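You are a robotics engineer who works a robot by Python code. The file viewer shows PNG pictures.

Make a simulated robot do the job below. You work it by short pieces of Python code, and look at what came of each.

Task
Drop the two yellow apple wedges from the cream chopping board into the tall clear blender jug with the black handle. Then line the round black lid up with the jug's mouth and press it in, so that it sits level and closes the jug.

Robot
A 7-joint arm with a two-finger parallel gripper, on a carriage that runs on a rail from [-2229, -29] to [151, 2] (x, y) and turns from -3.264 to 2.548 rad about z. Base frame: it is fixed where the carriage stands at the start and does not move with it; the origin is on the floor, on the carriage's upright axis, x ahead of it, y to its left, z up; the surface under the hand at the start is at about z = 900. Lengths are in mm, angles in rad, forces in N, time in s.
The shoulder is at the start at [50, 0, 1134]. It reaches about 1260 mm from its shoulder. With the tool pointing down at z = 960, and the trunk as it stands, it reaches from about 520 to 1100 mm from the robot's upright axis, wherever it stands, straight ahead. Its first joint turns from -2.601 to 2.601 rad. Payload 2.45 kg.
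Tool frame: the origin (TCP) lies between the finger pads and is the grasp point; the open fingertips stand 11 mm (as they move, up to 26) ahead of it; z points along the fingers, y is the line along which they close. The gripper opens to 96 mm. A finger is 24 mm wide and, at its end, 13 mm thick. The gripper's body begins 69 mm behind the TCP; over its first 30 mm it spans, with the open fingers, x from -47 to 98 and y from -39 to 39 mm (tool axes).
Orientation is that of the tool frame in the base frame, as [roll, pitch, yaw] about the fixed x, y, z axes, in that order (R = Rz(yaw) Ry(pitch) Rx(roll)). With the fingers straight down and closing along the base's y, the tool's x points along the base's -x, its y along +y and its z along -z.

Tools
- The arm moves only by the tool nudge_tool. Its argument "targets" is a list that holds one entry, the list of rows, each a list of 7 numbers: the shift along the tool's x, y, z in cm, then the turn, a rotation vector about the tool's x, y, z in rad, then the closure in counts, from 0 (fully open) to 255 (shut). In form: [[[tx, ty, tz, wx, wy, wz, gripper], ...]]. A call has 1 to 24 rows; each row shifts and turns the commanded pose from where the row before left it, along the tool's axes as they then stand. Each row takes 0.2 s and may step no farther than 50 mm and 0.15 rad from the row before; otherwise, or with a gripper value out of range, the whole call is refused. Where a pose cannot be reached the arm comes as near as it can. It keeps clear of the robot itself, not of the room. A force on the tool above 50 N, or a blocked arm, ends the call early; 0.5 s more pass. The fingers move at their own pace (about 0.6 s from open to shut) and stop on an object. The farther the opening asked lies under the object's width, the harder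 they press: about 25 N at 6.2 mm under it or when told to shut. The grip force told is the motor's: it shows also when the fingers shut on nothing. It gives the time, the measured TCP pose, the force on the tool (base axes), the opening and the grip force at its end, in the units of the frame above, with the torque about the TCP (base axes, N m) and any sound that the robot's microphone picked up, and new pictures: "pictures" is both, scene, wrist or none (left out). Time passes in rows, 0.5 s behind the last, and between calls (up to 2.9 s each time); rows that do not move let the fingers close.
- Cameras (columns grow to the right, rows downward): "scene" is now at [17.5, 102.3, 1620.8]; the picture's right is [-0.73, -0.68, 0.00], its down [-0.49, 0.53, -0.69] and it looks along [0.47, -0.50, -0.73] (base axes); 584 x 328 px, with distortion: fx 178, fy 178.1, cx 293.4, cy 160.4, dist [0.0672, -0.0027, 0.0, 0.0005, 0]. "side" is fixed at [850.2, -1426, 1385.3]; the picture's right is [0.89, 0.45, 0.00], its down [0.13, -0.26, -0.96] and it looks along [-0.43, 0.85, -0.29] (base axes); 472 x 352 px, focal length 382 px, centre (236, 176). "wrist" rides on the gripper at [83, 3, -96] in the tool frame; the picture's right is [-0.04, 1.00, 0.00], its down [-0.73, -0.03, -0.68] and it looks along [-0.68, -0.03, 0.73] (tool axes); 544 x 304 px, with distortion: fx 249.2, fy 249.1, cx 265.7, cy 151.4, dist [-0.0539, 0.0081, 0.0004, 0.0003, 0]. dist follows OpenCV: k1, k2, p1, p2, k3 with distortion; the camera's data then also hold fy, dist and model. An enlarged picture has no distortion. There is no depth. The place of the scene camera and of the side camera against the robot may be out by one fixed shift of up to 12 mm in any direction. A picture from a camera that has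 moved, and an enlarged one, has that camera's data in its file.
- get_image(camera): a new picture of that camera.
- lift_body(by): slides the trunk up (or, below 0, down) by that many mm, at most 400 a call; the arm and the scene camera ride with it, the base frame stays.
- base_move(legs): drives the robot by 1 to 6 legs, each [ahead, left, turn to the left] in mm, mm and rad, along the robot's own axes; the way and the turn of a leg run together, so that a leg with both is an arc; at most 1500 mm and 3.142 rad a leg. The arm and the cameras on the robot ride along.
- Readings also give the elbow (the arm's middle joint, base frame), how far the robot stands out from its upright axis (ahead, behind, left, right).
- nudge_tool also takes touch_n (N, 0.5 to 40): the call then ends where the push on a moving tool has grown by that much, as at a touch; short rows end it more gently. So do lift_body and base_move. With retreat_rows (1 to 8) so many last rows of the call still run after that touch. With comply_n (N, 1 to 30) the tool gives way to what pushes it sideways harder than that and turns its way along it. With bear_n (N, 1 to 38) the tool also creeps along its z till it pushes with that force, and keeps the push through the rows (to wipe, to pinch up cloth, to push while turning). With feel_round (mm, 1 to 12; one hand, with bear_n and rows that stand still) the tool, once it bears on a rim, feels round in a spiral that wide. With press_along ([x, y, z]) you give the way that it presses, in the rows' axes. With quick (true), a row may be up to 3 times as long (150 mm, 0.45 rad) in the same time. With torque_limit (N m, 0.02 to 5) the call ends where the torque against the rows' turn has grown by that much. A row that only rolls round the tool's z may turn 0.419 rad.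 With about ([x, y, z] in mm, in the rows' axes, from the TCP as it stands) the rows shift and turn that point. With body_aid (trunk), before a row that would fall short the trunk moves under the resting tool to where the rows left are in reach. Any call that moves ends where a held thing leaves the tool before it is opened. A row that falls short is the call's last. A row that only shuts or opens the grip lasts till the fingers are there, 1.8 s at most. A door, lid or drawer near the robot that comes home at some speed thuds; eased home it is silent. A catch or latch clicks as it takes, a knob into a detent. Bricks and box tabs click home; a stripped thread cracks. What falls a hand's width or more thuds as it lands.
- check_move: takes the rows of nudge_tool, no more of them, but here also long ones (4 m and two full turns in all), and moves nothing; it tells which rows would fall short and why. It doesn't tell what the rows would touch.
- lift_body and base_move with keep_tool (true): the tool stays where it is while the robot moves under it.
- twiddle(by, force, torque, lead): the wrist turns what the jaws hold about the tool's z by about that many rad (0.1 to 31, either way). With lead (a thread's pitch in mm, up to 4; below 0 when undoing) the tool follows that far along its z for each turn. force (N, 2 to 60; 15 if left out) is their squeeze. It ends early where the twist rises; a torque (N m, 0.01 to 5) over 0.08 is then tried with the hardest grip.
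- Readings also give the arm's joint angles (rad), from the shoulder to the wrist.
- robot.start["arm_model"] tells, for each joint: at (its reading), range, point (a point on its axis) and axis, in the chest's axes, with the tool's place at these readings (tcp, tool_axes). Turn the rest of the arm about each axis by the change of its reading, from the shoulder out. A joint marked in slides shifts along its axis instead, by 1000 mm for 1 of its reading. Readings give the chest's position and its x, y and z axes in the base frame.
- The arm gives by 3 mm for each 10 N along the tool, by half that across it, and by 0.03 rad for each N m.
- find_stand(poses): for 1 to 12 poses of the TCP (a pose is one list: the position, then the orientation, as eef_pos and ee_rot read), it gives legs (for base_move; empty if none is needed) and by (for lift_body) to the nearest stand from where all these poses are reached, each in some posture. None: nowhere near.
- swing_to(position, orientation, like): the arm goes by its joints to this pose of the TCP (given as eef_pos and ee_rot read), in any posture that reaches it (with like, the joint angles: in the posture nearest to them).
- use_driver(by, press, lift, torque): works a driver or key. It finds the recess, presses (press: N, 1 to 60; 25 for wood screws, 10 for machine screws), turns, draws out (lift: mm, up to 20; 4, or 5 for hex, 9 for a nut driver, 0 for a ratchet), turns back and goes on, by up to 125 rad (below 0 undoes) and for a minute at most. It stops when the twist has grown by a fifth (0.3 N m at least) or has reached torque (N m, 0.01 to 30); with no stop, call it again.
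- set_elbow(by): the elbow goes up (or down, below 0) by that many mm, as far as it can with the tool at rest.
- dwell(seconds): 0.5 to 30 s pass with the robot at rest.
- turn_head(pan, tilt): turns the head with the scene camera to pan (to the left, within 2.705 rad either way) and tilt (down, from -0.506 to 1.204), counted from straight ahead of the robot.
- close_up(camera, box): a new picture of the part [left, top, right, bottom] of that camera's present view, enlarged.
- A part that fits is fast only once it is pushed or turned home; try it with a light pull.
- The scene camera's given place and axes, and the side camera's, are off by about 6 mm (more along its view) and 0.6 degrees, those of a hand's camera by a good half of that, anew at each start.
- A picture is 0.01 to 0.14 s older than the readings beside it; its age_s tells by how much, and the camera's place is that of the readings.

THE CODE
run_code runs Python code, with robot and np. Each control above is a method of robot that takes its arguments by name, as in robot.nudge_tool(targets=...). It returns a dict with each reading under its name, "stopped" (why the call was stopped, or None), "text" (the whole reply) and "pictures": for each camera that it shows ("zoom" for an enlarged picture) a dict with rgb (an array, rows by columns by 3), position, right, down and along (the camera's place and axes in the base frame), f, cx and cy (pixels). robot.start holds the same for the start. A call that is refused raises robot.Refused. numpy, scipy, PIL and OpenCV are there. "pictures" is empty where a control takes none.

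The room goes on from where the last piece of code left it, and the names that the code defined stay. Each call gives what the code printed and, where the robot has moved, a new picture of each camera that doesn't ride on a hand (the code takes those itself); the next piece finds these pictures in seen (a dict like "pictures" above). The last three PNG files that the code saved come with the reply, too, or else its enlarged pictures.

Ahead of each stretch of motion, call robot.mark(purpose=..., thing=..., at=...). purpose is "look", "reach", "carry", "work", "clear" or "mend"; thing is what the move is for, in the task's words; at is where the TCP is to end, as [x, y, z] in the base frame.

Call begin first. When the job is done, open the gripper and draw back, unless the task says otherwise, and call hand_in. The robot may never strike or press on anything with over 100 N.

Request:
begin()

```text
The code runs in /workdir/runs/start0.
time: 0.0
eef_pos: [195.2, -892.6, 1318.0]
ee_rot: [-3.141, 0.0, 3.141]
wrist_force: [-0.1, -0.3, -0.4]
wrist_torque: [-0.05, 0.0, -0.02]
width: 96.0
grip_force: 0.1
joint angles: [1.408, 1.988, 0.258, 0.271, 0.0, -1.988, -1.408]
elbow: [182.3, -805.8, 1493.4]
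trunk travel left (down, up): [-639.0, 71.0]
robot x, y, heading: [1.9, 1.7, -0.002]
stands out: [362.0, 2441.0, 265.0, 962.0]
chest position: [-0.6, 0.4, 1133.7]
chest axes: [[1.0, 0.0, 0.0], [0.0, 1.0, 0.0], [0.0, 0.0, 1.0]]
head pan, tilt: [-0.826, 0.815]
at 0 s; pictures: scene, side
```

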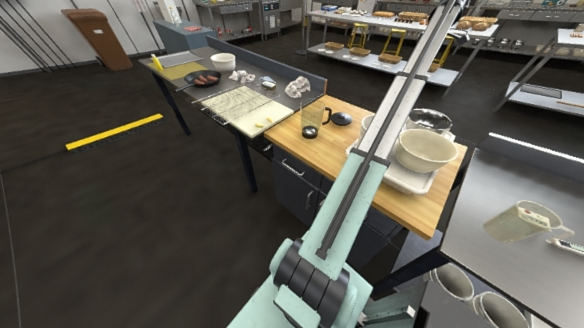

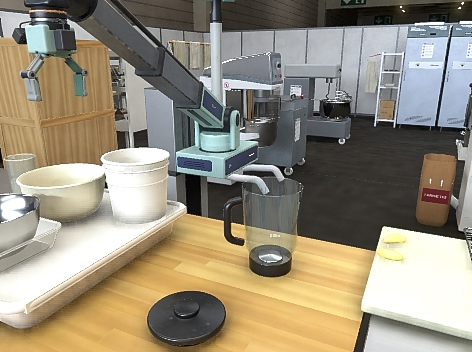

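```python
import json
print(robot.start.keys())
print(robot.start['text'])
print(robot.start['arm_model'])
for k,p in robot.start['pictures'].items():
    print(k,{a:(b if a!='rgb' else b.shape) for a,b in p.items()})
from PIL import Image
def save(p,name,s=1):
    im=Image.fromarray(p['rgb'] if isinstance(p,dict) else p)
    if s!=1: im=im.resize((int(im.width*s),int(im.height*s)),Image.LANCZOS)
    im.save(name)
z1=robot.close_up(camera='scene',box=[220,80,370,165])['pictures']['zoom']
z2=robot.close_up(camera='side',box=[200,160,340,290])['pictures']['zoom']
w=robot.get_image(camera='wrist')['pictures']['wrist']
for p in (z1,z2,w): print({a:(b if a!='rgb' else b.shape) for a,b in p.items()})
save(z1,'a.png');save(z2,'b.png');save(w,'c.png',2)
```

```text
dict_keys(['stopped', 'text', 'time', 'eef_pos', 'ee_rot', 'wrist_force', 'wrist_torque', 'width', 'grip_force', 'joint angles', 'elbow', 'trunk travel left (down, up)', 'robot x, y, heading', 'stands out', 'chest position', 'chest axes', 'head pan, tilt', 'pictures', 'arm_model'])
time: 0.0
eef_pos: [195.2, -892.6, 1318.0]
ee_rot: [-3.141, 0.0, 3.141]
wrist_force: [-0.1, -0.3, -0.4]
wrist_torque: [-0.05, 0.0, -0.02]
width: 96.0
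grip_force: 0.1
joint angles: [1.408, 1.988, 0.258, 0.271, 0.0, -1.988, -1.408]
elbow: [182.3, -805.8, 1493.4]
trunk travel left (down, up): [-639.0, 71.0]
robot x, y, heading: [1.9, 1.7, -0.002]
stands out: [362.0, 2441.0, 265.0, 962.0]
chest position: [-0.6, 0.4, 1133.7]
chest axes: [[1.0, 0.0, 0.0], [0.0, 1.0, 0.0], [0.0, 0.0, 1.0]]
head pan, tilt: [-0.826, 0.815]
{'at': [1.40866, 1.98723, 0.25848, 0.27035, 0.0, -1.98723, -1.40866], 'range': [[-2.56563, 2.56563], [0.66323, 2.40855], [0.0, 0.29671], [0.0, 0.29671], [-2.86234, 2.86234], [-2.00713, 2.00713], [-3.00197, 3.00197]], 'point': [[50.0, 0.0, -130.0], [50.0, 0.0, 0.0], [138.3, -540.2, 242.1], [181.2, -802.2, 359.6], [181.2, -802.2, 359.6], [195.9, -892.5, 400.0], [195.9, -892.5, 335.0]], 'axis': [[0.0, 0.0, -1.0], [-0.9869, -0.1613, 0.0], [0.1476, -0.9025, 0.4045], [0.1476, -0.9025, 0.4045], [0.1476, -0.9025, 0.4045], [-0.9869, -0.1613, 0.0001], [-0.0001, 0.0, -1.0]], 'slides': [False, False, True, True, False, False, False], 'tcp': [195.9, -892.5, 183.4], 'tool_axes': [[-1.0, 0.0002, 0.0001], [0.0002, 1.0, 0.0], [-0.0001, 0.0, -1.0]]}
scene {'position': array([  17.5,  102.3, 1620.8]), 'right': array([-0.7345, -0.6787,  0.    ]), 'down': array([-0.494 ,  0.5346, -0.6857]), 'along': array([ 0.4653, -0.5036, -0.7279]), 'f': 178.0, 'cx': 293.4, 'cy': 160.4, 'fy': 178.1, 'dist': array([ 0.0672, -0.0027,  0.    ,  0.0005,  0.    ]), 'model': 'radial', 'age_s': 0.04, 'rgb': (328, 584, 3)}
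wrist {'position': array([ 112.7, -889.5, 1414.7]), 'right': array([ 0.0399,  0.9992, -0.    ]), 'down': array([ 0.7345, -0.0293,  0.6779]), 'along': array([ 0.6774, -0.027 , -0.7351]), 'f': 249.2, 'cx': 265.7, 'cy': 151.4, 'fy': 249.1, 'dist': array([-0.0539,  0.0081,  0.0004,  0.0003,  0.    ]), 'model': 'radial', 'age_s': 0.047, 'rgb': (304, 544, 3)}
side {'position': array([  850.2, -1426. ,  1385.3]), 'right': array([0.8942, 0.4476, 0.    ]), 'down': array([ 0.1316, -0.263 , -0.9558]), 'along': array([-0.4278,  0.8547, -0.2941]), 'f': 382.5, 'cx': 236.0, 'cy': 176.0, 'age_s': 0.049, 'rgb': (352, 472, 3)}
{'position': array([  17.5,  102.3, 1620.8]), 'right': array([-0.7345, -0.6787,  0.    ]), 'down': array([-0.494 ,  0.5346, -0.6857]), 'along': array([ 0.4653, -0.5036, -0.7279]), 'f': 694.7, 'cx': 286.0, 'cy': 309.4, 'age_s': 0.04, 'rgb': (327, 584, 3)}
{'position': array([  850.2, -1426. ,  1385.3]), 'right': array([0.8942, 0.4476, 0.    ]), 'down': array([ 0.1316, -0.263 , -0.9558]), 'along': array([-0.4278,  0.8547, -0.2941]), 'f': 1035.8, 'cx': 143.9, 'cy': 43.3, 'age_s': 0.049, 'rgb': (352, 472, 3)}
{'position': array([ 112.7, -889.5, 1414.7]), 'right': array([ 0.0399,  0.9992, -0.    ]), 'down': array([ 0.7345, -0.0293,  0.6779]), 'along': array([ 0.6774, -0.027 , -0.7351]), 'f': 249.2, 'cx': 265.7, 'cy': 151.4, 'fy': 249.1, 'dist': array([-0.0539,  0.0081,  0.0004,  0.0003,  0.    ]), 'model': 'radial', 'age_s': 0.047, 'rgb': (304, 544, 3)}
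at 0 s; pictures: a.png, b.png, c.png
```

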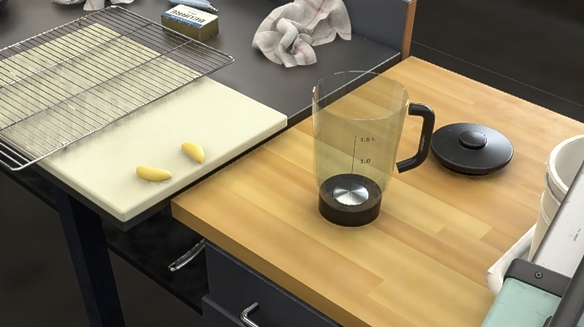

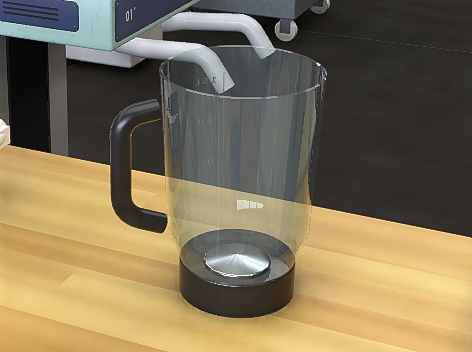

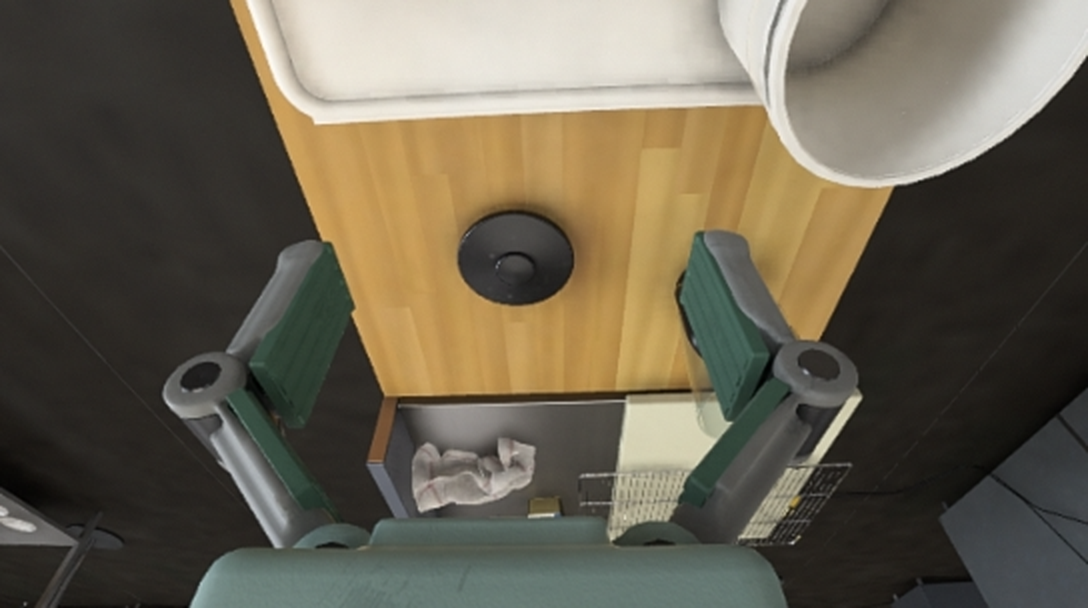

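```python
def cu(cam,box):
    return robot.close_up(camera=cam,box=box)['pictures']['zoom']
def info(p): print({a:(b if a!='rgb' else b.shape) for a,b in p.items()})
za=cu('scene',[244,108,284,132]); zb=cu('side',[365,222,425,267]); zc=cu('side',[140,280,235,351])
for p in (za,zb,zc): info(p)
save(za,'a.png',2);save(zb,'b.png',2);save(zc,'c.png',2)
```

```text
{'position': array([  17.5,  102.3, 1620.8]), 'right': array([-0.7345, -0.6787,  0.    ]), 'down': array([-0.494 ,  0.5346, -0.6857]), 'along': array([ 0.4653, -0.5036, -0.7279]), 'f': 2441.7, 'cx': 692.7, 'cy': 713.9, 'age_s': 0.04, 'rgb': (327, 584, 3)}
{'position': array([  850.2, -1426. ,  1385.3]), 'right': array([0.8942, 0.4476, 0.    ]), 'down': array([ 0.1316, -0.263 , -0.9558]), 'along': array([-0.4278,  0.8547, -0.2941]), 'f': 2992.2, 'cx': -1007.7, 'cy': -359.8, 'age_s': 0.049, 'rgb': (352, 472, 3)}
{'position': array([  850.2, -1426. ,  1385.3]), 'right': array([0.8942, 0.4476, 0.    ]), 'down': array([ 0.1316, -0.263 , -0.9558]), 'along': array([-0.4278,  0.8547, -0.2941]), 'f': 1896.5, 'cx': 476.5, 'cy': -515.6, 'age_s': 0.049, 'rgb': (352, 472, 3)}
at 0 s; pictures: a.png, b.png, c.png
```

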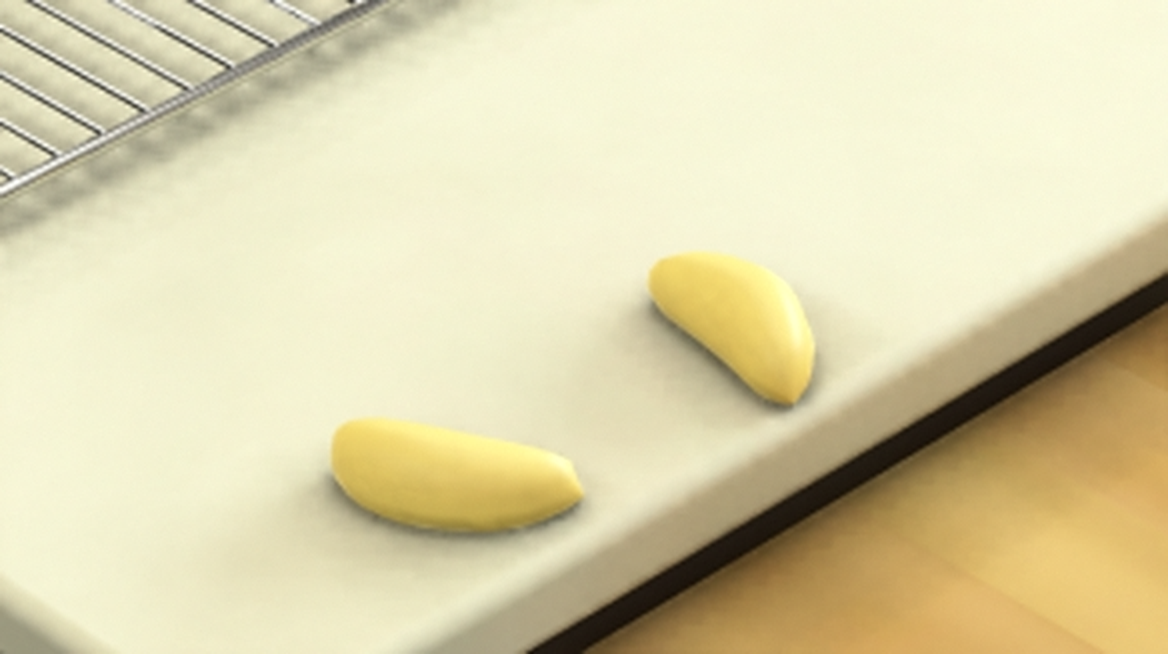

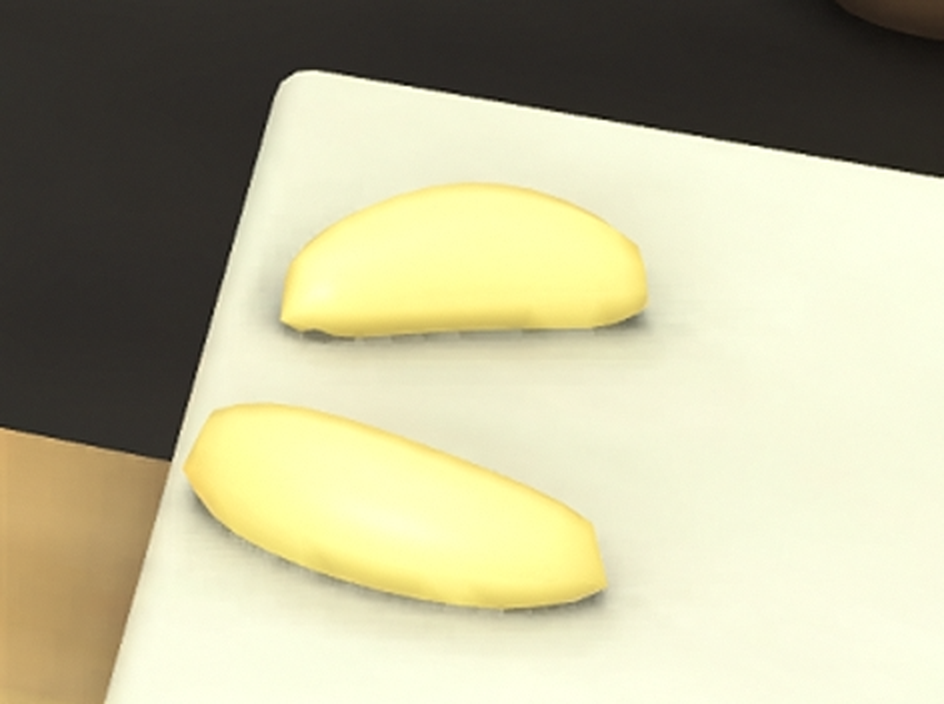

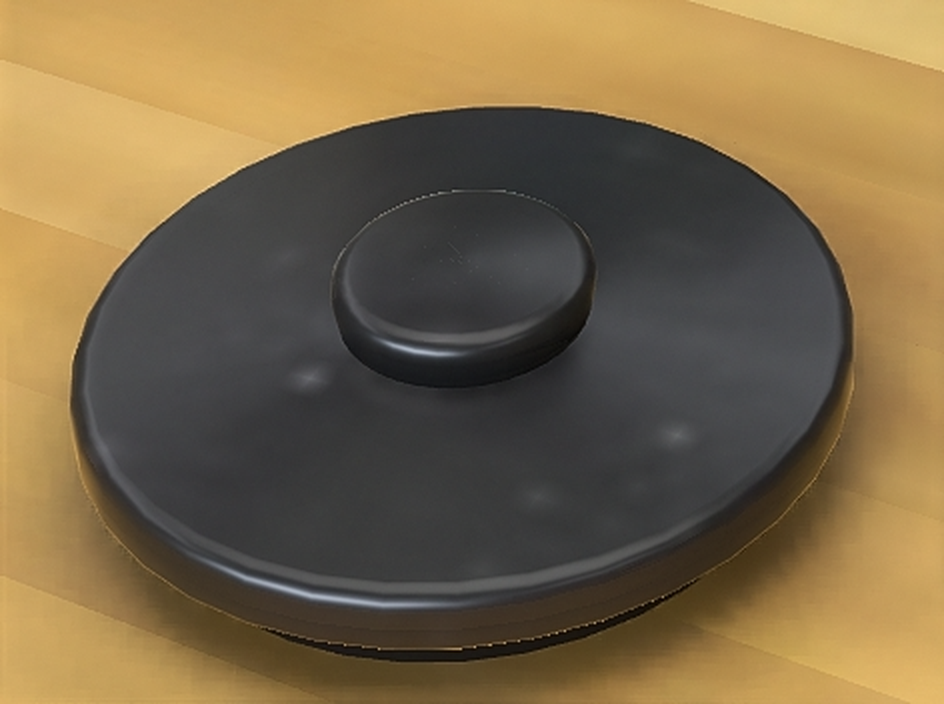

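```python
import cv2
from scipy.spatial.transform import Rotation as Rot
from scipy.optimize import least_squares
def ray(p,u,v):
    if 'dist' in p:
        K=np.array([[p['f'],0,p['cx']],[0,p.get('fy',p['f']),p['cy']],[0,0,1]])
        x,y=cv2.undistortPoints(np.array([[[u,v]]],float),K,np.array(p['dist']))[0,0]
    else:
        x,y=(u-p['cx'])/p['f'],(v-p['cy'])/p['f']
    d=np.array(p['along'])+x*np.array(p['right'])+y*np.array(p['down'])
    return np.array(p['position'],float),d/np.linalg.norm(d)
def proj(p,X):
    X=np.atleast_2d(X)-p['position']
    x=X@p['right']/(X@p['along']);y=X@p['down']/(X@p['along'])
    if 'dist' in p:
        k1,k2,p1,p2,k3=p['dist'];r2=x*x+y*y
        s=1+k1*r2+k2*r2*r2+k3*r2**3
        x,y=x*s+2*p1*x*y+p2*(r2+2*x*x),y*s+p1*(r2+2*y*y)+2*p2*x*y
    return np.stack([p['f']*x+p['cx'],p.get('fy',p['f'])*y+p['cy']],1)
def onz(p,u,v,z):
    o,d=ray(p,u,v);return o+d*(z-o[2])/d[2]
def tri(*obs):
    A=np.zeros((3,3));b=np.zeros(3);rs=[]
    for p,u,v in obs:
        o,d=ray(p,u,v);M=np.eye(3)-np.outer(d,d);A+=M;b+=M@o;rs.append((o,M))
    X=np.linalg.solve(A,b)
    return X.round(1),[round(float(np.linalg.norm(M@(X-o))),1) for o,M in rs]
np.set_printoptions(suppress=True,precision=3)
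print('A tip near',tri((za,583/2,493/2),(zb,281/2,320/2)))
print('A tip far',tri((za,333/2,460/2),(zb,648/2,300/2)))
print('B tip near',tri((za,792/2,405/2),(zb,185/2,468/2)))
print('B tip far',tri((za,650/2,285/2),(zb,606/2,585/2)))
print('A c',tri((za,452/2,478/2),(zb,470/2,262/2)))
print('B c',tri((za,742/2,320/2),(zb,395/2,510/2)))
print('knob top',tri((z1,473,137),(zc,464/2,262/2),(w,515/2,268/2)))
print('knob top',tri((zc,464/2,262/2),(w,515/2,268/2)))
print('knob top',tri((z1,473,137),(zc,464/2,262/2)))
print('jug cone',tri((z1,351,192),(z2,237,256)))
zd=cu('scene',[292,92,342,142]); ze=cu('side',[215,168,315,220]); zf=cu('wrist',[218,95,298,160])
save(zd,'a.png',2);save(ze,'b.png',2);save(zf,'c.png',2)
for p in (zd,ze,zf): info(p)
```

```text
A tip near (array([ 792.5, -464. ,  936.7]), [3.8, 3.8])
A tip far (array([ 845.2, -431.7,  937.6]), [3.3, 3.3])
B tip near (array([ 784.7, -522.3,  935.6]), [3.3, 3.3])
B tip far (array([ 846.3, -532.1,  936.1]), [3.8, 3.8])
A c (array([ 816.8, -443. ,  942. ]), [1.3, 1.3])
B c (array([ 815.1, -533.4,  940.7]), [2.4, 2.4])
knob top (array([ 496.2, -918.3,  934.6]), [8.9, 6.6, 6.7])
knob top (array([ 492.9, -922.6,  941.4]), [2.6, 2.6])
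knob top (array([ 493.3, -909.5,  934.4]), [5.7, 5.7])
jug cone (array([ 555.5, -641.2,  929.6]), [4.1, 4.1])
{'position': array([  17.5,  102.3, 1620.8]), 'right': array([-0.735, -0.679,  0.   ]), 'down': array([-0.494,  0.535, -0.686]), 'along': array([ 0.465, -0.504, -0.728]), 'f': 1178.1, 'cx': 136.8, 'cy': 448.1, 'age_s': 0.04, 'rgb': (327, 584, 3)}
{'position': array([  850.2, -1426. ,  1385.3]), 'right': array([0.894, 0.448, 0.   ]), 'down': array([ 0.132, -0.263, -0.956]), 'along': array([-0.428,  0.855, -0.294]), 'f': 1805.5, 'cx': 99.1, 'cy': 91.0, 'age_s': 0.049, 'rgb': (352, 472, 3)}
{'position': array([ 112.7, -889.5, 1414.7]), 'right': array([ 0.04 ,  0.999, -0.   ]), 'down': array([ 0.735, -0.029,  0.678]), 'along': array([ 0.677, -0.027, -0.735]), 'f': 1172.2, 'cx': 308.5, 'cy': 266.7, 'age_s': 0.047, 'rgb': (307, 544, 3)}
at 0 s; pictures: a.png, b.png, c.png
```

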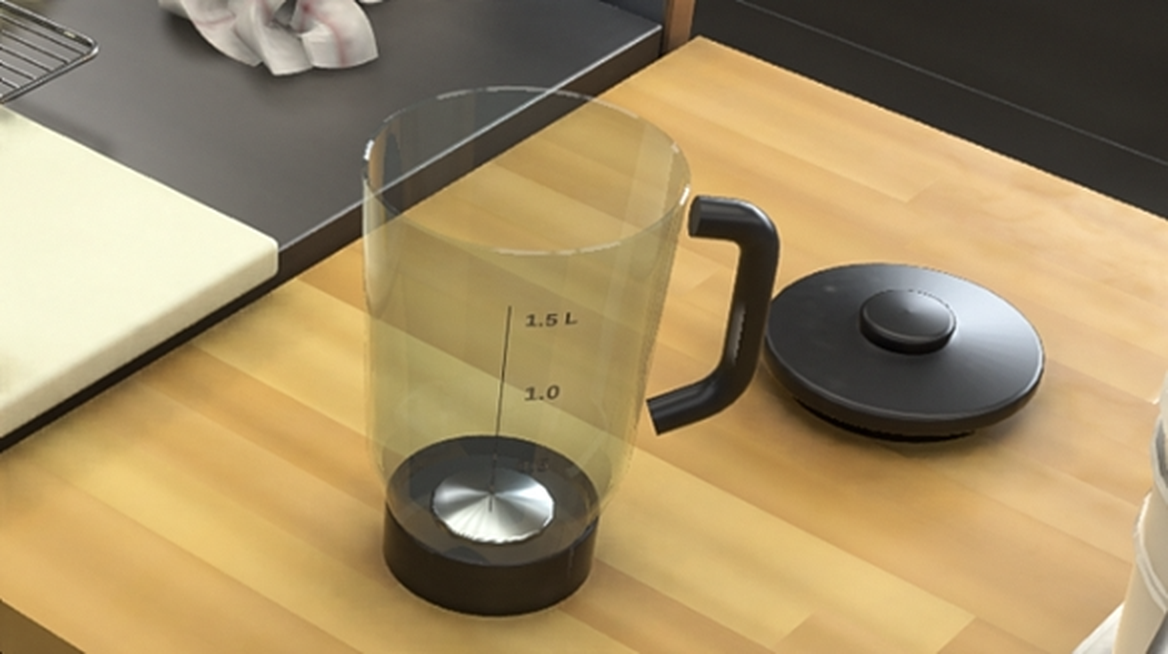

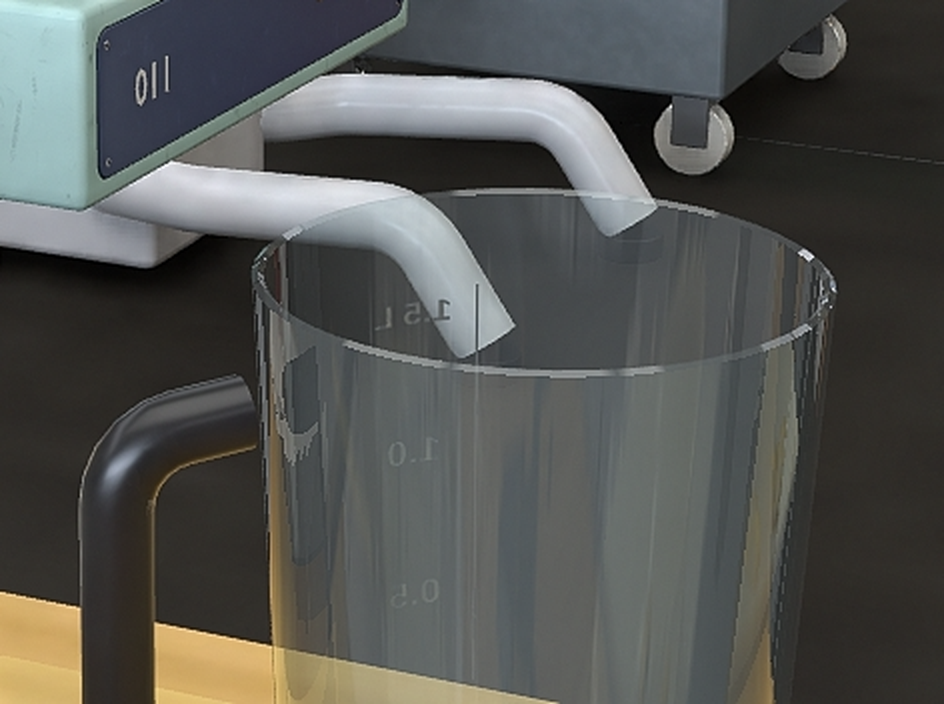

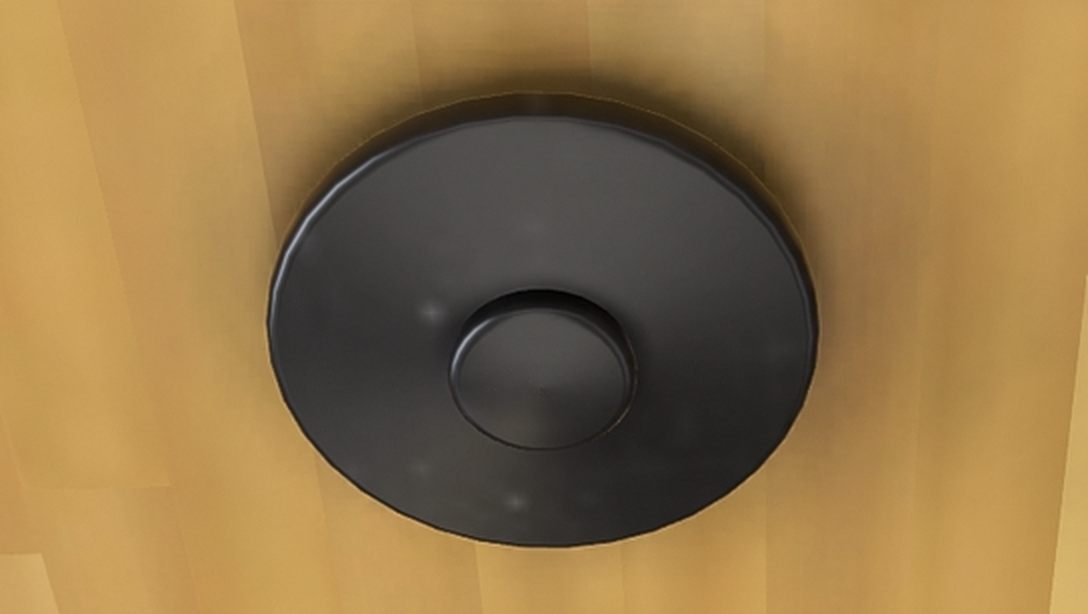

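```python
rim_d=np.array([(364,165),(378,131),(440,97),(520,86),(600,98),(660,131),(691,180),(672,218),(615,248),(545,255),(470,248),(400,220)])/2
rim_e=np.array([(251,275),(275,239),(350,203),(500,187),(600,192),(700,209),(780,237),(837,293),(795,341),(700,369),(570,377),(450,367),(350,345),(280,310)])/2
def circres(p,pts,c,z,r):
    return np.array([np.linalg.norm(onz(p,u,v,z)[:2]-c)-r for u,v in pts])
f=lambda q:np.r_[circres(zd,rim_d,q[:2],q[2],q[3]),circres(ze,rim_e,q[:2],q[2],q[3])]
s=least_squares(f,[555,-641,1110,70]);print(s.x,s.fun)
for z in (1100,1110,1120):
  for p,pts in ((zd,rim_d),(ze,rim_e)):
    s=least_squares(lambda q:circres(p,pts,q[:2],z,q[2]),[555,-641,70]);print(z,s.x,np.abs(s.fun).max())
# jug base bottom
for p,pts in ((zd,np.array([(384,560),(400,588),(440,609),(490,616),(540,608),(580,584)])/2),(z2,np.array([(180,292),(190,305),(210,314),(237,318),(265,315),(287,304)]))):
    s=least_squares(lambda q:circres(p,pts,q[:2],900,q[2]),[555,-641,50]);print('base',s.x,np.abs(s.fun).max())
# lid
lid_f=np.array([(267,320),(290,410),(380,498),(545,548),(700,503),(790,410),(819,320)])/2
for z in (920,925,930):
    s=least_squares(lambda q:circres(zf,lid_f,q[:2],z,q[2]),[495,-920,70]);print('lid',z,s.x,np.abs(s.fun).max())
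for z in (935,940,945):
    print(onz(zf,542/2,383/2,z),onz(zf,448/2,370/2,z),onz(zf,638/2,370/2,z),onz(zc,464/2,262/2,z),onz(zd,910/2,312/2,z))
for pose in ([817,-443,935,np.pi,0,np.pi+.55],[815,-533,935,np.pi,0,np.pi-.16],[555,-641,1170,np.pi,0,np.pi],[495,-920,940,np.pi,0,np.pi]):
    print(robot.find_stand(poses=[pose])['text'])
```

```text
[ 554.15  -641.275 1104.865   70.423] [ 1.656  1.903  0.9    0.503 -1.449 -5.379 -4.231 -3.363 -1.643 -2.423
 -0.567  1.082  3.208  2.559  4.818  2.598  0.321 -1.892 -3.405 -2.217
 -0.29   1.393  1.45   1.198  1.733  1.536]
1100 [ 561.881 -646.658   70.02 ] 1.941031912395843
1100 [ 546.584 -628.687   72.456] 2.332991603392344
1110 [ 551.429 -632.277   68.676] 1.9037617186020839
1110 [ 557.226 -656.634   69.916] 2.2512180704373606
1120 [ 540.976 -617.896   67.331] 1.8664915393356125
1120 [ 567.868 -684.58    67.376] 2.1694448881694797
base [ 560.423 -637.248   50.962] 0.9096179613221693
base [ 552.955 -647.885   51.275] 0.5450852499667533
lid 920 [ 498.916 -925.258   72.93 ] 1.7015514481206537
lid 925 [ 495.013 -924.897   72.193] 1.6843536773233154
lid 930 [ 491.109 -924.535   71.455] 1.6671558153395694
[ 500.238 -924.671  935.   ] [ 494.898 -948.968  935.   ] [ 496.88  -899.315  935.   ] [ 488.337 -912.254  935.   ] [ 496.18  -905.052  935.   ]
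[ 496.199 -924.305  940.   ] [ 490.914 -948.348  940.   ] [ 492.876 -899.213  940.   ] [ 492.355 -917.959  940.   ] [ 492.69  -897.708  940.   ]
[ 492.159 -923.938  945.   ] [ 486.93  -947.728  945.   ] [ 488.872 -899.11   945.   ] [ 496.373 -923.663  945.   ] [ 489.2   -890.364  945.   ]
legs: [[70.1, 0.9, 0.0]]
by: 0.0
legs: [[148.1, 1.9, 0.0]]
by: 0.0
legs: [[62.3, 0.8, 0.0]]
by: 0.0
legs: [[148.1, 1.9, 0.0]]
by: 0.0
at 0 s; pictures: scene, side
```

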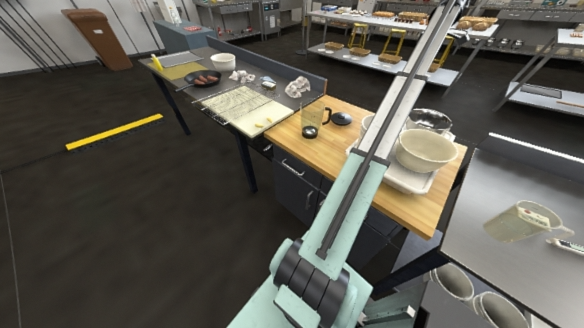

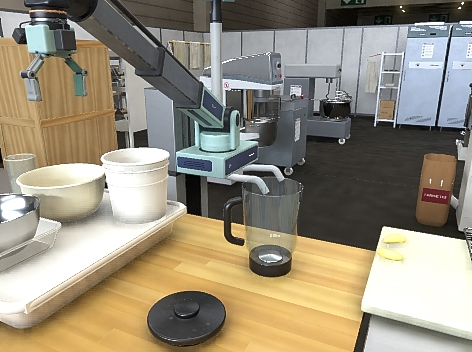

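```python
zg=cu('side',[85,130,200,230]); zh=cu('side',[0,0,280,210]); zi=cu('wrist',[340,0,544,115])
save(zg,'a.png',2);save(zh,'b.png',2);save(zi,'c.png',2)
```

```text
at 0 s; pictures: a.png, b.png, c.png
```

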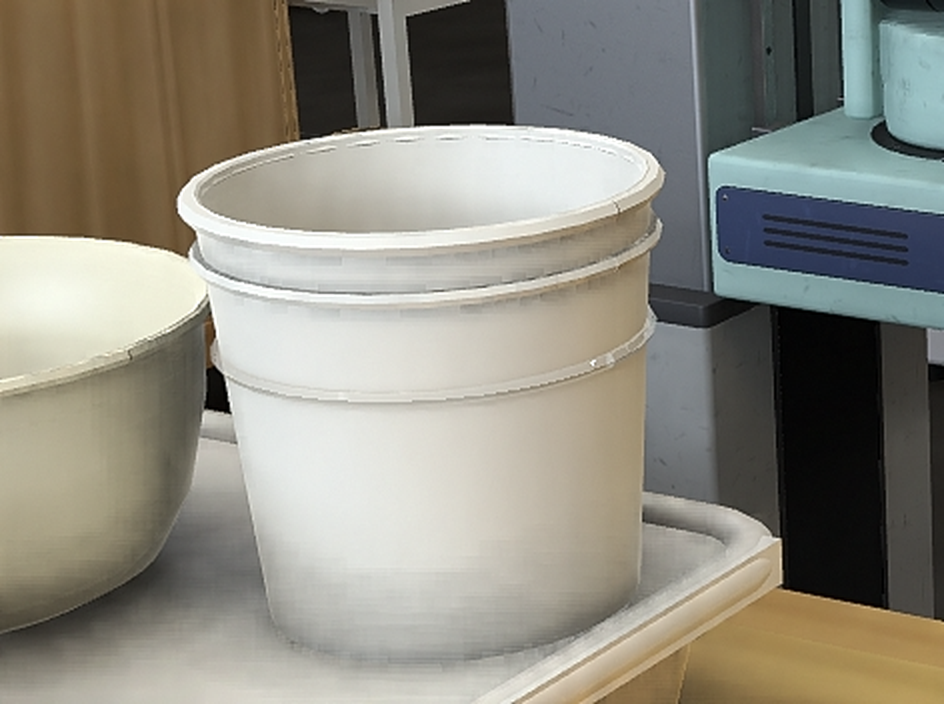

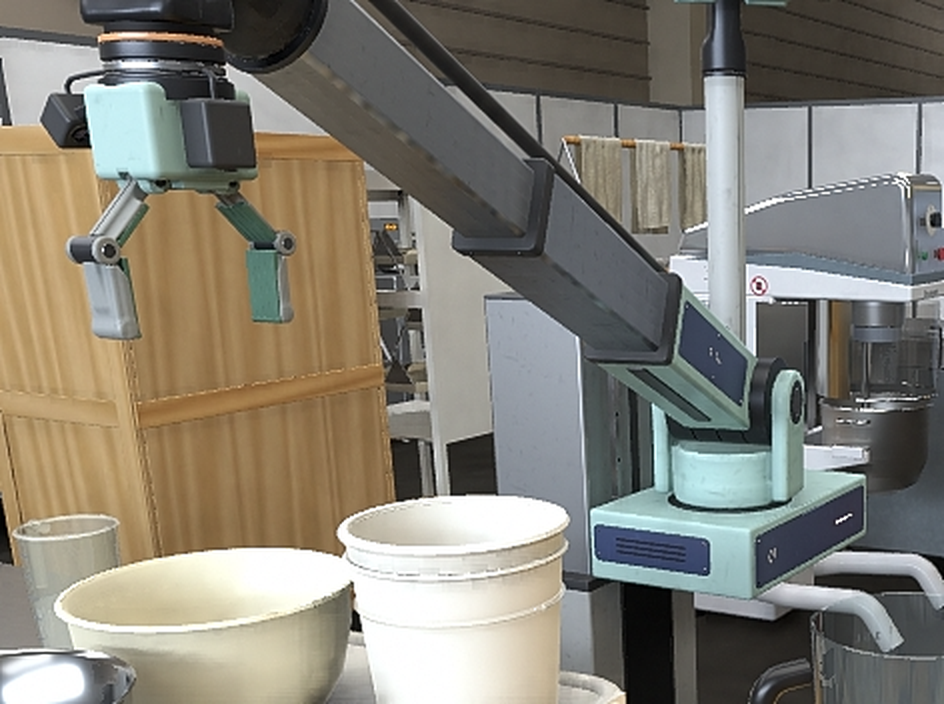

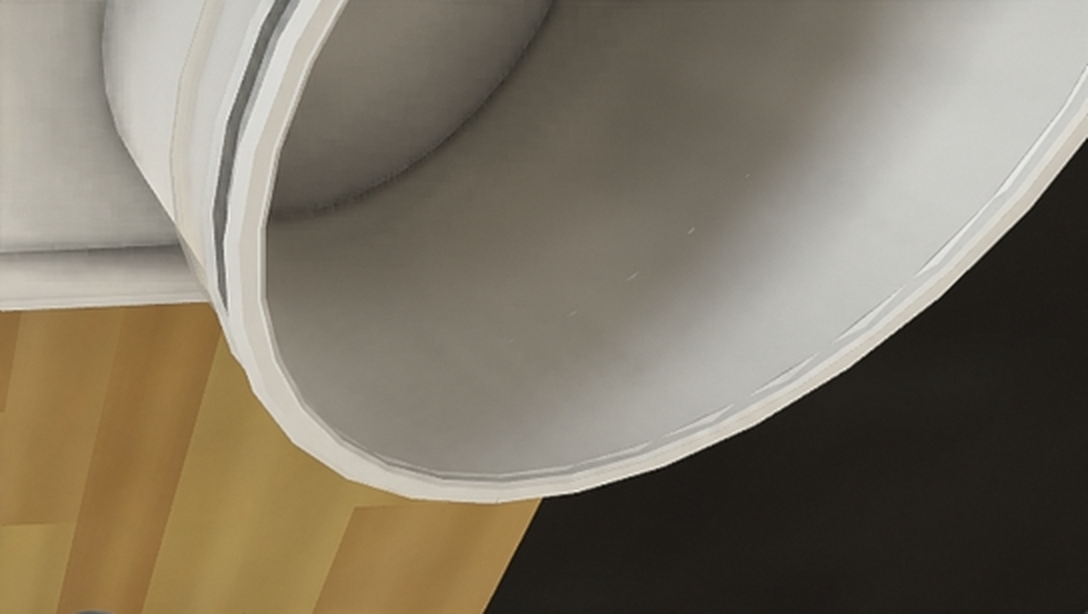

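```python
tg=np.array([(178,205),(230,157),(380,128),(520,125),(630,143),(664,178),(600,218),(400,247),(250,238)])/2
ti=np.array([(313,0),(255,125),(232,230),(235,340),(295,440),(410,497),(580,490),(760,425),(940,297),(1080,145)])/2
s=least_squares(lambda q:np.r_[circres(zg,tg,q[:2],q[2],q[3]),circres(zi,ti,q[:2],q[2],q[3])],[200,-680,1130,90]);print(s.x,s.fun)

def Rdown(a):
    # fingers down; tool x points along base heading (pi + a)
    return Rot.from_euler('xyz',[np.pi,0,np.pi+a])
S={'p':np.array(robot.start['eef_pos'],float),'R':Rot.from_euler('xyz',robot.start['ee_rot']),'g':0}
def mkrows(poses,p0=None,R0=None):
    p=S['p'] if p0 is None else p0; R=S['R'] if R0 is None else R0
    rows=[]
    for (q,Q,g) in poses:
        q=np.array(q,float)
        d=R.inv().apply(q-p)/10; wv=(R.inv()*Q).as_rotvec()
        rows.append([*map(float,d),*map(float,wv),float(g)]);p,R=q,Q
    return rows
for nm,P in dict(A=[([817,-443,1100],Rdown(.55),0),([817,-443,935],Rdown(.55),0)],
   B=[([815,-533,1100],Rdown(-.16),0),([815,-533,935],Rdown(-.16),0)],
   J=[([555,-641,1200],Rdown(0),0),([555,-641,1090],Rdown(0),0)],
   L=[([495,-922,1200],Rdown(0),0),([495,-922,935],Rdown(0),0)]).items():
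    print(nm,robot.check_move(targets=[mkrows(P)])['text'])
```

```text
[ 184.688 -680.259 1143.853   88.85 ] [-3.247  1.082  4.92   3.689  0.329  0.091  4.635  4.869  0.495 -3.298
 -1.74  -0.845  0.653  0.259 -0.313 -1.512 -1.239 -3.381 -5.446]
A every row is in reach
B every row is in reach
J every row is in reach
L would fall short: row 1 (row 1: joint 3, 4 at its end (1 is at the shoulder); short by 21.0 mm and 0.0 rad; another posture of the arm reaches the last pose; with body_aid the robot looks for a place from which the rows are in reach)
at 0 s; pictures: scene, side
```

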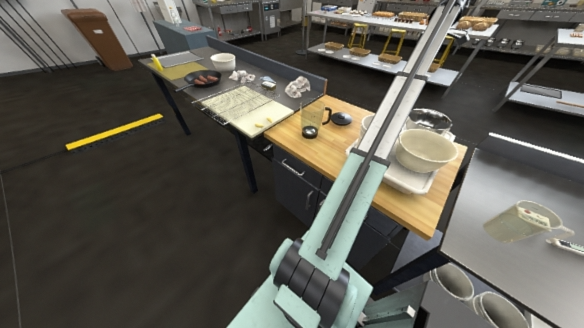

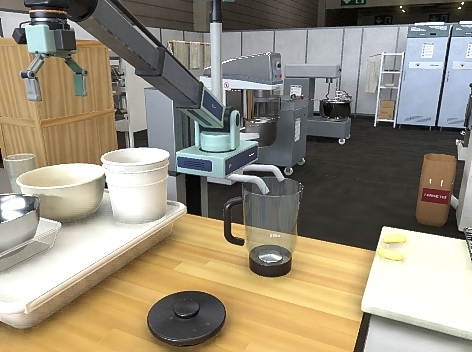

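```python
from scipy.spatial.transform import Slerp
from math import comb
def bez(ctrl,n=400):
    ctrl=np.array(ctrl,float);k=len(ctrl)-1;t=np.linspace(0,1,n)[:,None]
    return sum(comb(k,i)*t**i*(1-t)**(k-i)*ctrl[i] for i in range(k+1))
def plan(ctrl,R1,g1,vmax=45,ramp=3,rot_span=(0,1),g_span=None,nmin=2):
    P=bez([S['p']]+list(ctrl)); s=np.r_[0,np.cumsum(np.linalg.norm(np.diff(P,axis=0),axis=1))];L=s[-1]
    sl=Slerp([0,1],Rot.concatenate([S['R'],R1])); ang=(S['R'].inv()*R1).magnitude()
    n=nmin
    while True:
        v=np.array([min(1,(i+.7)/ramp,(n-i-.3)/ramp) for i in range(n)]);u=np.cumsum(v)/v.sum()
        ur=np.clip((u-rot_span[0])/(rot_span[1]-rot_span[0]),0,1)
        if L*v.max()/v.sum()<=vmax and ang*np.diff(np.r_[0,ur]).max()<=0.13:break
        n+=1
    out=[]
    for a,b in zip(u,ur):
        q=np.array([np.interp(a*L,s,P[:,j]) for j in range(3)])
        g=g1 if g_span is None else S['g']+(g1-S['g'])*np.clip((a-g_span[0])/(g_span[1]-g_span[0]),0,1)
        out.append((q,sl(min(b,1)),round(g)))
    return out
def run(poses,**kw):
    assert len(poses)<=24,len(poses)
    r=robot.nudge_tool(targets=[mkrows(poses)],**kw)
    S['g']=poses[-1][2]
    if r['stopped']:
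        S['p']=np.array(r['eef_pos'],float);S['R']=Rot.from_euler('xyz',r['ee_rot'])
    else:
        S['p']=np.array(poses[-1][0],float);S['R']=poses[-1][1]
    print(r['text']);print('cmd',S['p'],S['R'].as_euler('xyz'))
    return r
P=plan([[560,-690,1300],[815,-533,1230],[815,-533,1040]],Rdown(-.16),100,g_span=(.5,.9))
print(len(P),np.array([p[0] for p in P]).round())
c=robot.check_move(targets=[mkrows(P)])['text'];print(c)
if 'every row' in c:
    robot.mark(purpose='reach',thing='yellow apple wedge',at=[815,-533,958])
    r=run(P,pictures='wrist'); w1=r['pictures']['wrist'];save(w1,'a.png',2)
```

```text
22 [[ 204. -888. 1318.]
 [ 225. -876. 1316.]
 [ 259. -857. 1314.]
 [ 296. -836. 1311.]
 [ 333. -815. 1308.]
 [ 370. -794. 1304.]
 [ 407. -773. 1299.]
 [ 444. -752. 1294.]
 [ 480. -731. 1288.]
 [ 517. -710. 1280.]
 [ 553. -689. 1272.]
 [ 589. -668. 1262.]
 [ 624. -647. 1250.]
 [ 659. -627. 1236.]
 [ 693. -607. 1220.]
 [ 725. -587. 1200.]
 [ 755. -569. 1176.]
 [ 782. -553. 1146.]
 [ 802. -541. 1110.]
 [ 812. -535. 1074.]
 [ 815. -533. 1050.]
 [ 815. -533. 1040.]]
every row is in reach
time: 5.0
eef_pos: [814.2, -532.9, 1039.5]
ee_rot: [-3.139, -0.002, 2.98]
wrist_force: [0.0, 0.1, -0.4]
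wrist_torque: [-0.01, -0.01, 0.01]
width: 58.0
grip_force: 0.0
joint angles: [0.607, 1.702, 0.236, 0.244, -0.002, -1.702, -0.447]
elbow: [731.1, -477.2, 1244.1]
joints allow a turn about the tool's z of: [3.316, -2.443]
trunk travel left (down, up): [-639.0, 71.0]
robot x, y, heading: [1.9, 1.7, -0.002]
stands out: [867.0, 2441.0, 265.0, 584.0]
chest position: [-0.6, 0.4, 1133.7]
chest axes: [[1.0, 0.0, 0.0], [0.0, 1.0, 0.0], [0.0, 0.0, 1.0]]
head pan, tilt: [-0.826, 0.815]
cmd [ 815. -533. 1040.] [-3.142  0.     2.982]
at 5 s; pictures: scene, side, a.png
```

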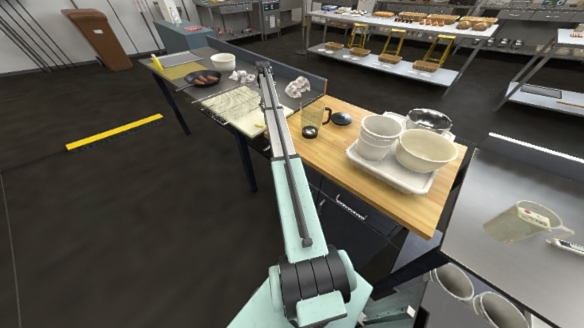

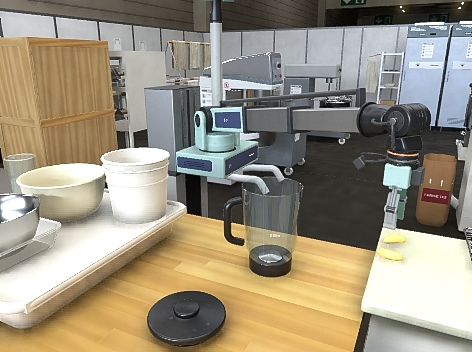

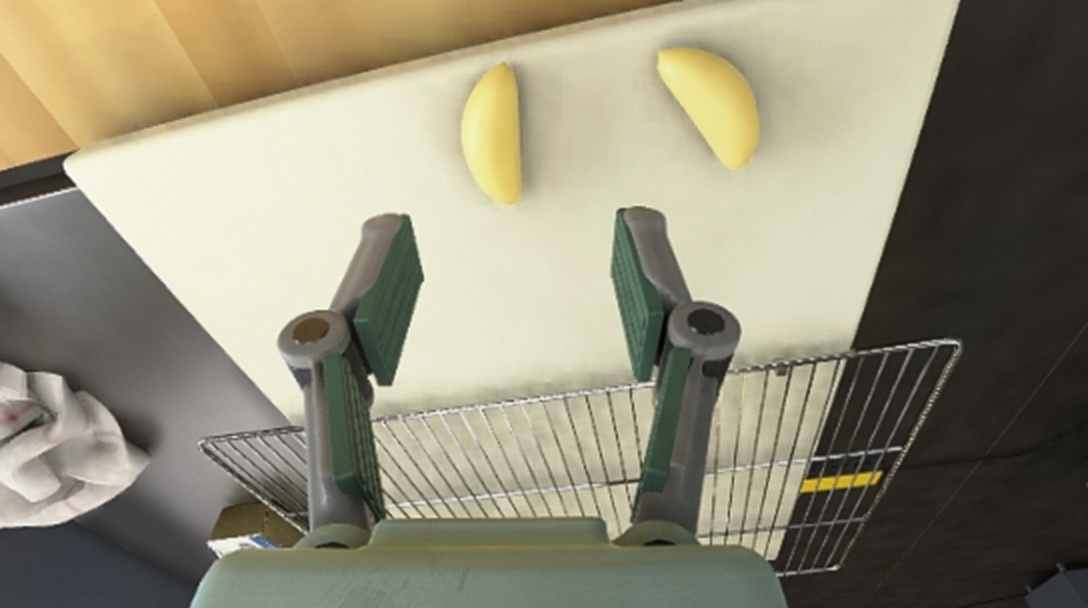

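```python
r1=r
y1=cu('wrist',[210,10,400,117]); y2=cu('wrist',[140,85,380,220]); y3=cu('side',[345,185,455,267])
save(y1,'a.png',2);save(y2,'b.png',2);save(y3,'c.png',2)
def toolpt(r,t): return np.array(r['eef_pos'])+Rot.from_euler('xyz',r['ee_rot']).apply(t)
for t in ([12,-29,23],[-12,-29,23],[12,29,23],[-12,29,23],[12,-42,23],[-12,-42,23]):
    print(t,proj(y2,toolpt(r,t))*2,proj(y3,toolpt(r,t))*2)
```

```text
[12, -29, 23] [[330.906  68.038]] [[348.409 366.163]]
[-12, -29, 23] [[363.279 220.653]] [[442.919 389.083]]
[12, 29, 23] [[804.118  51.14 ]] [[407.076 295.392]]
[-12, 29, 23] [[785.963 207.074]] [[497.75  316.118]]
[12, -42, 23] [[226.255  71.774]] [[334.419 383.04 ]]
[-12, -42, 23] [[269.669 223.66 ]] [[429.832 406.499]]
at 5 s; pictures: a.png, b.png, c.png
```

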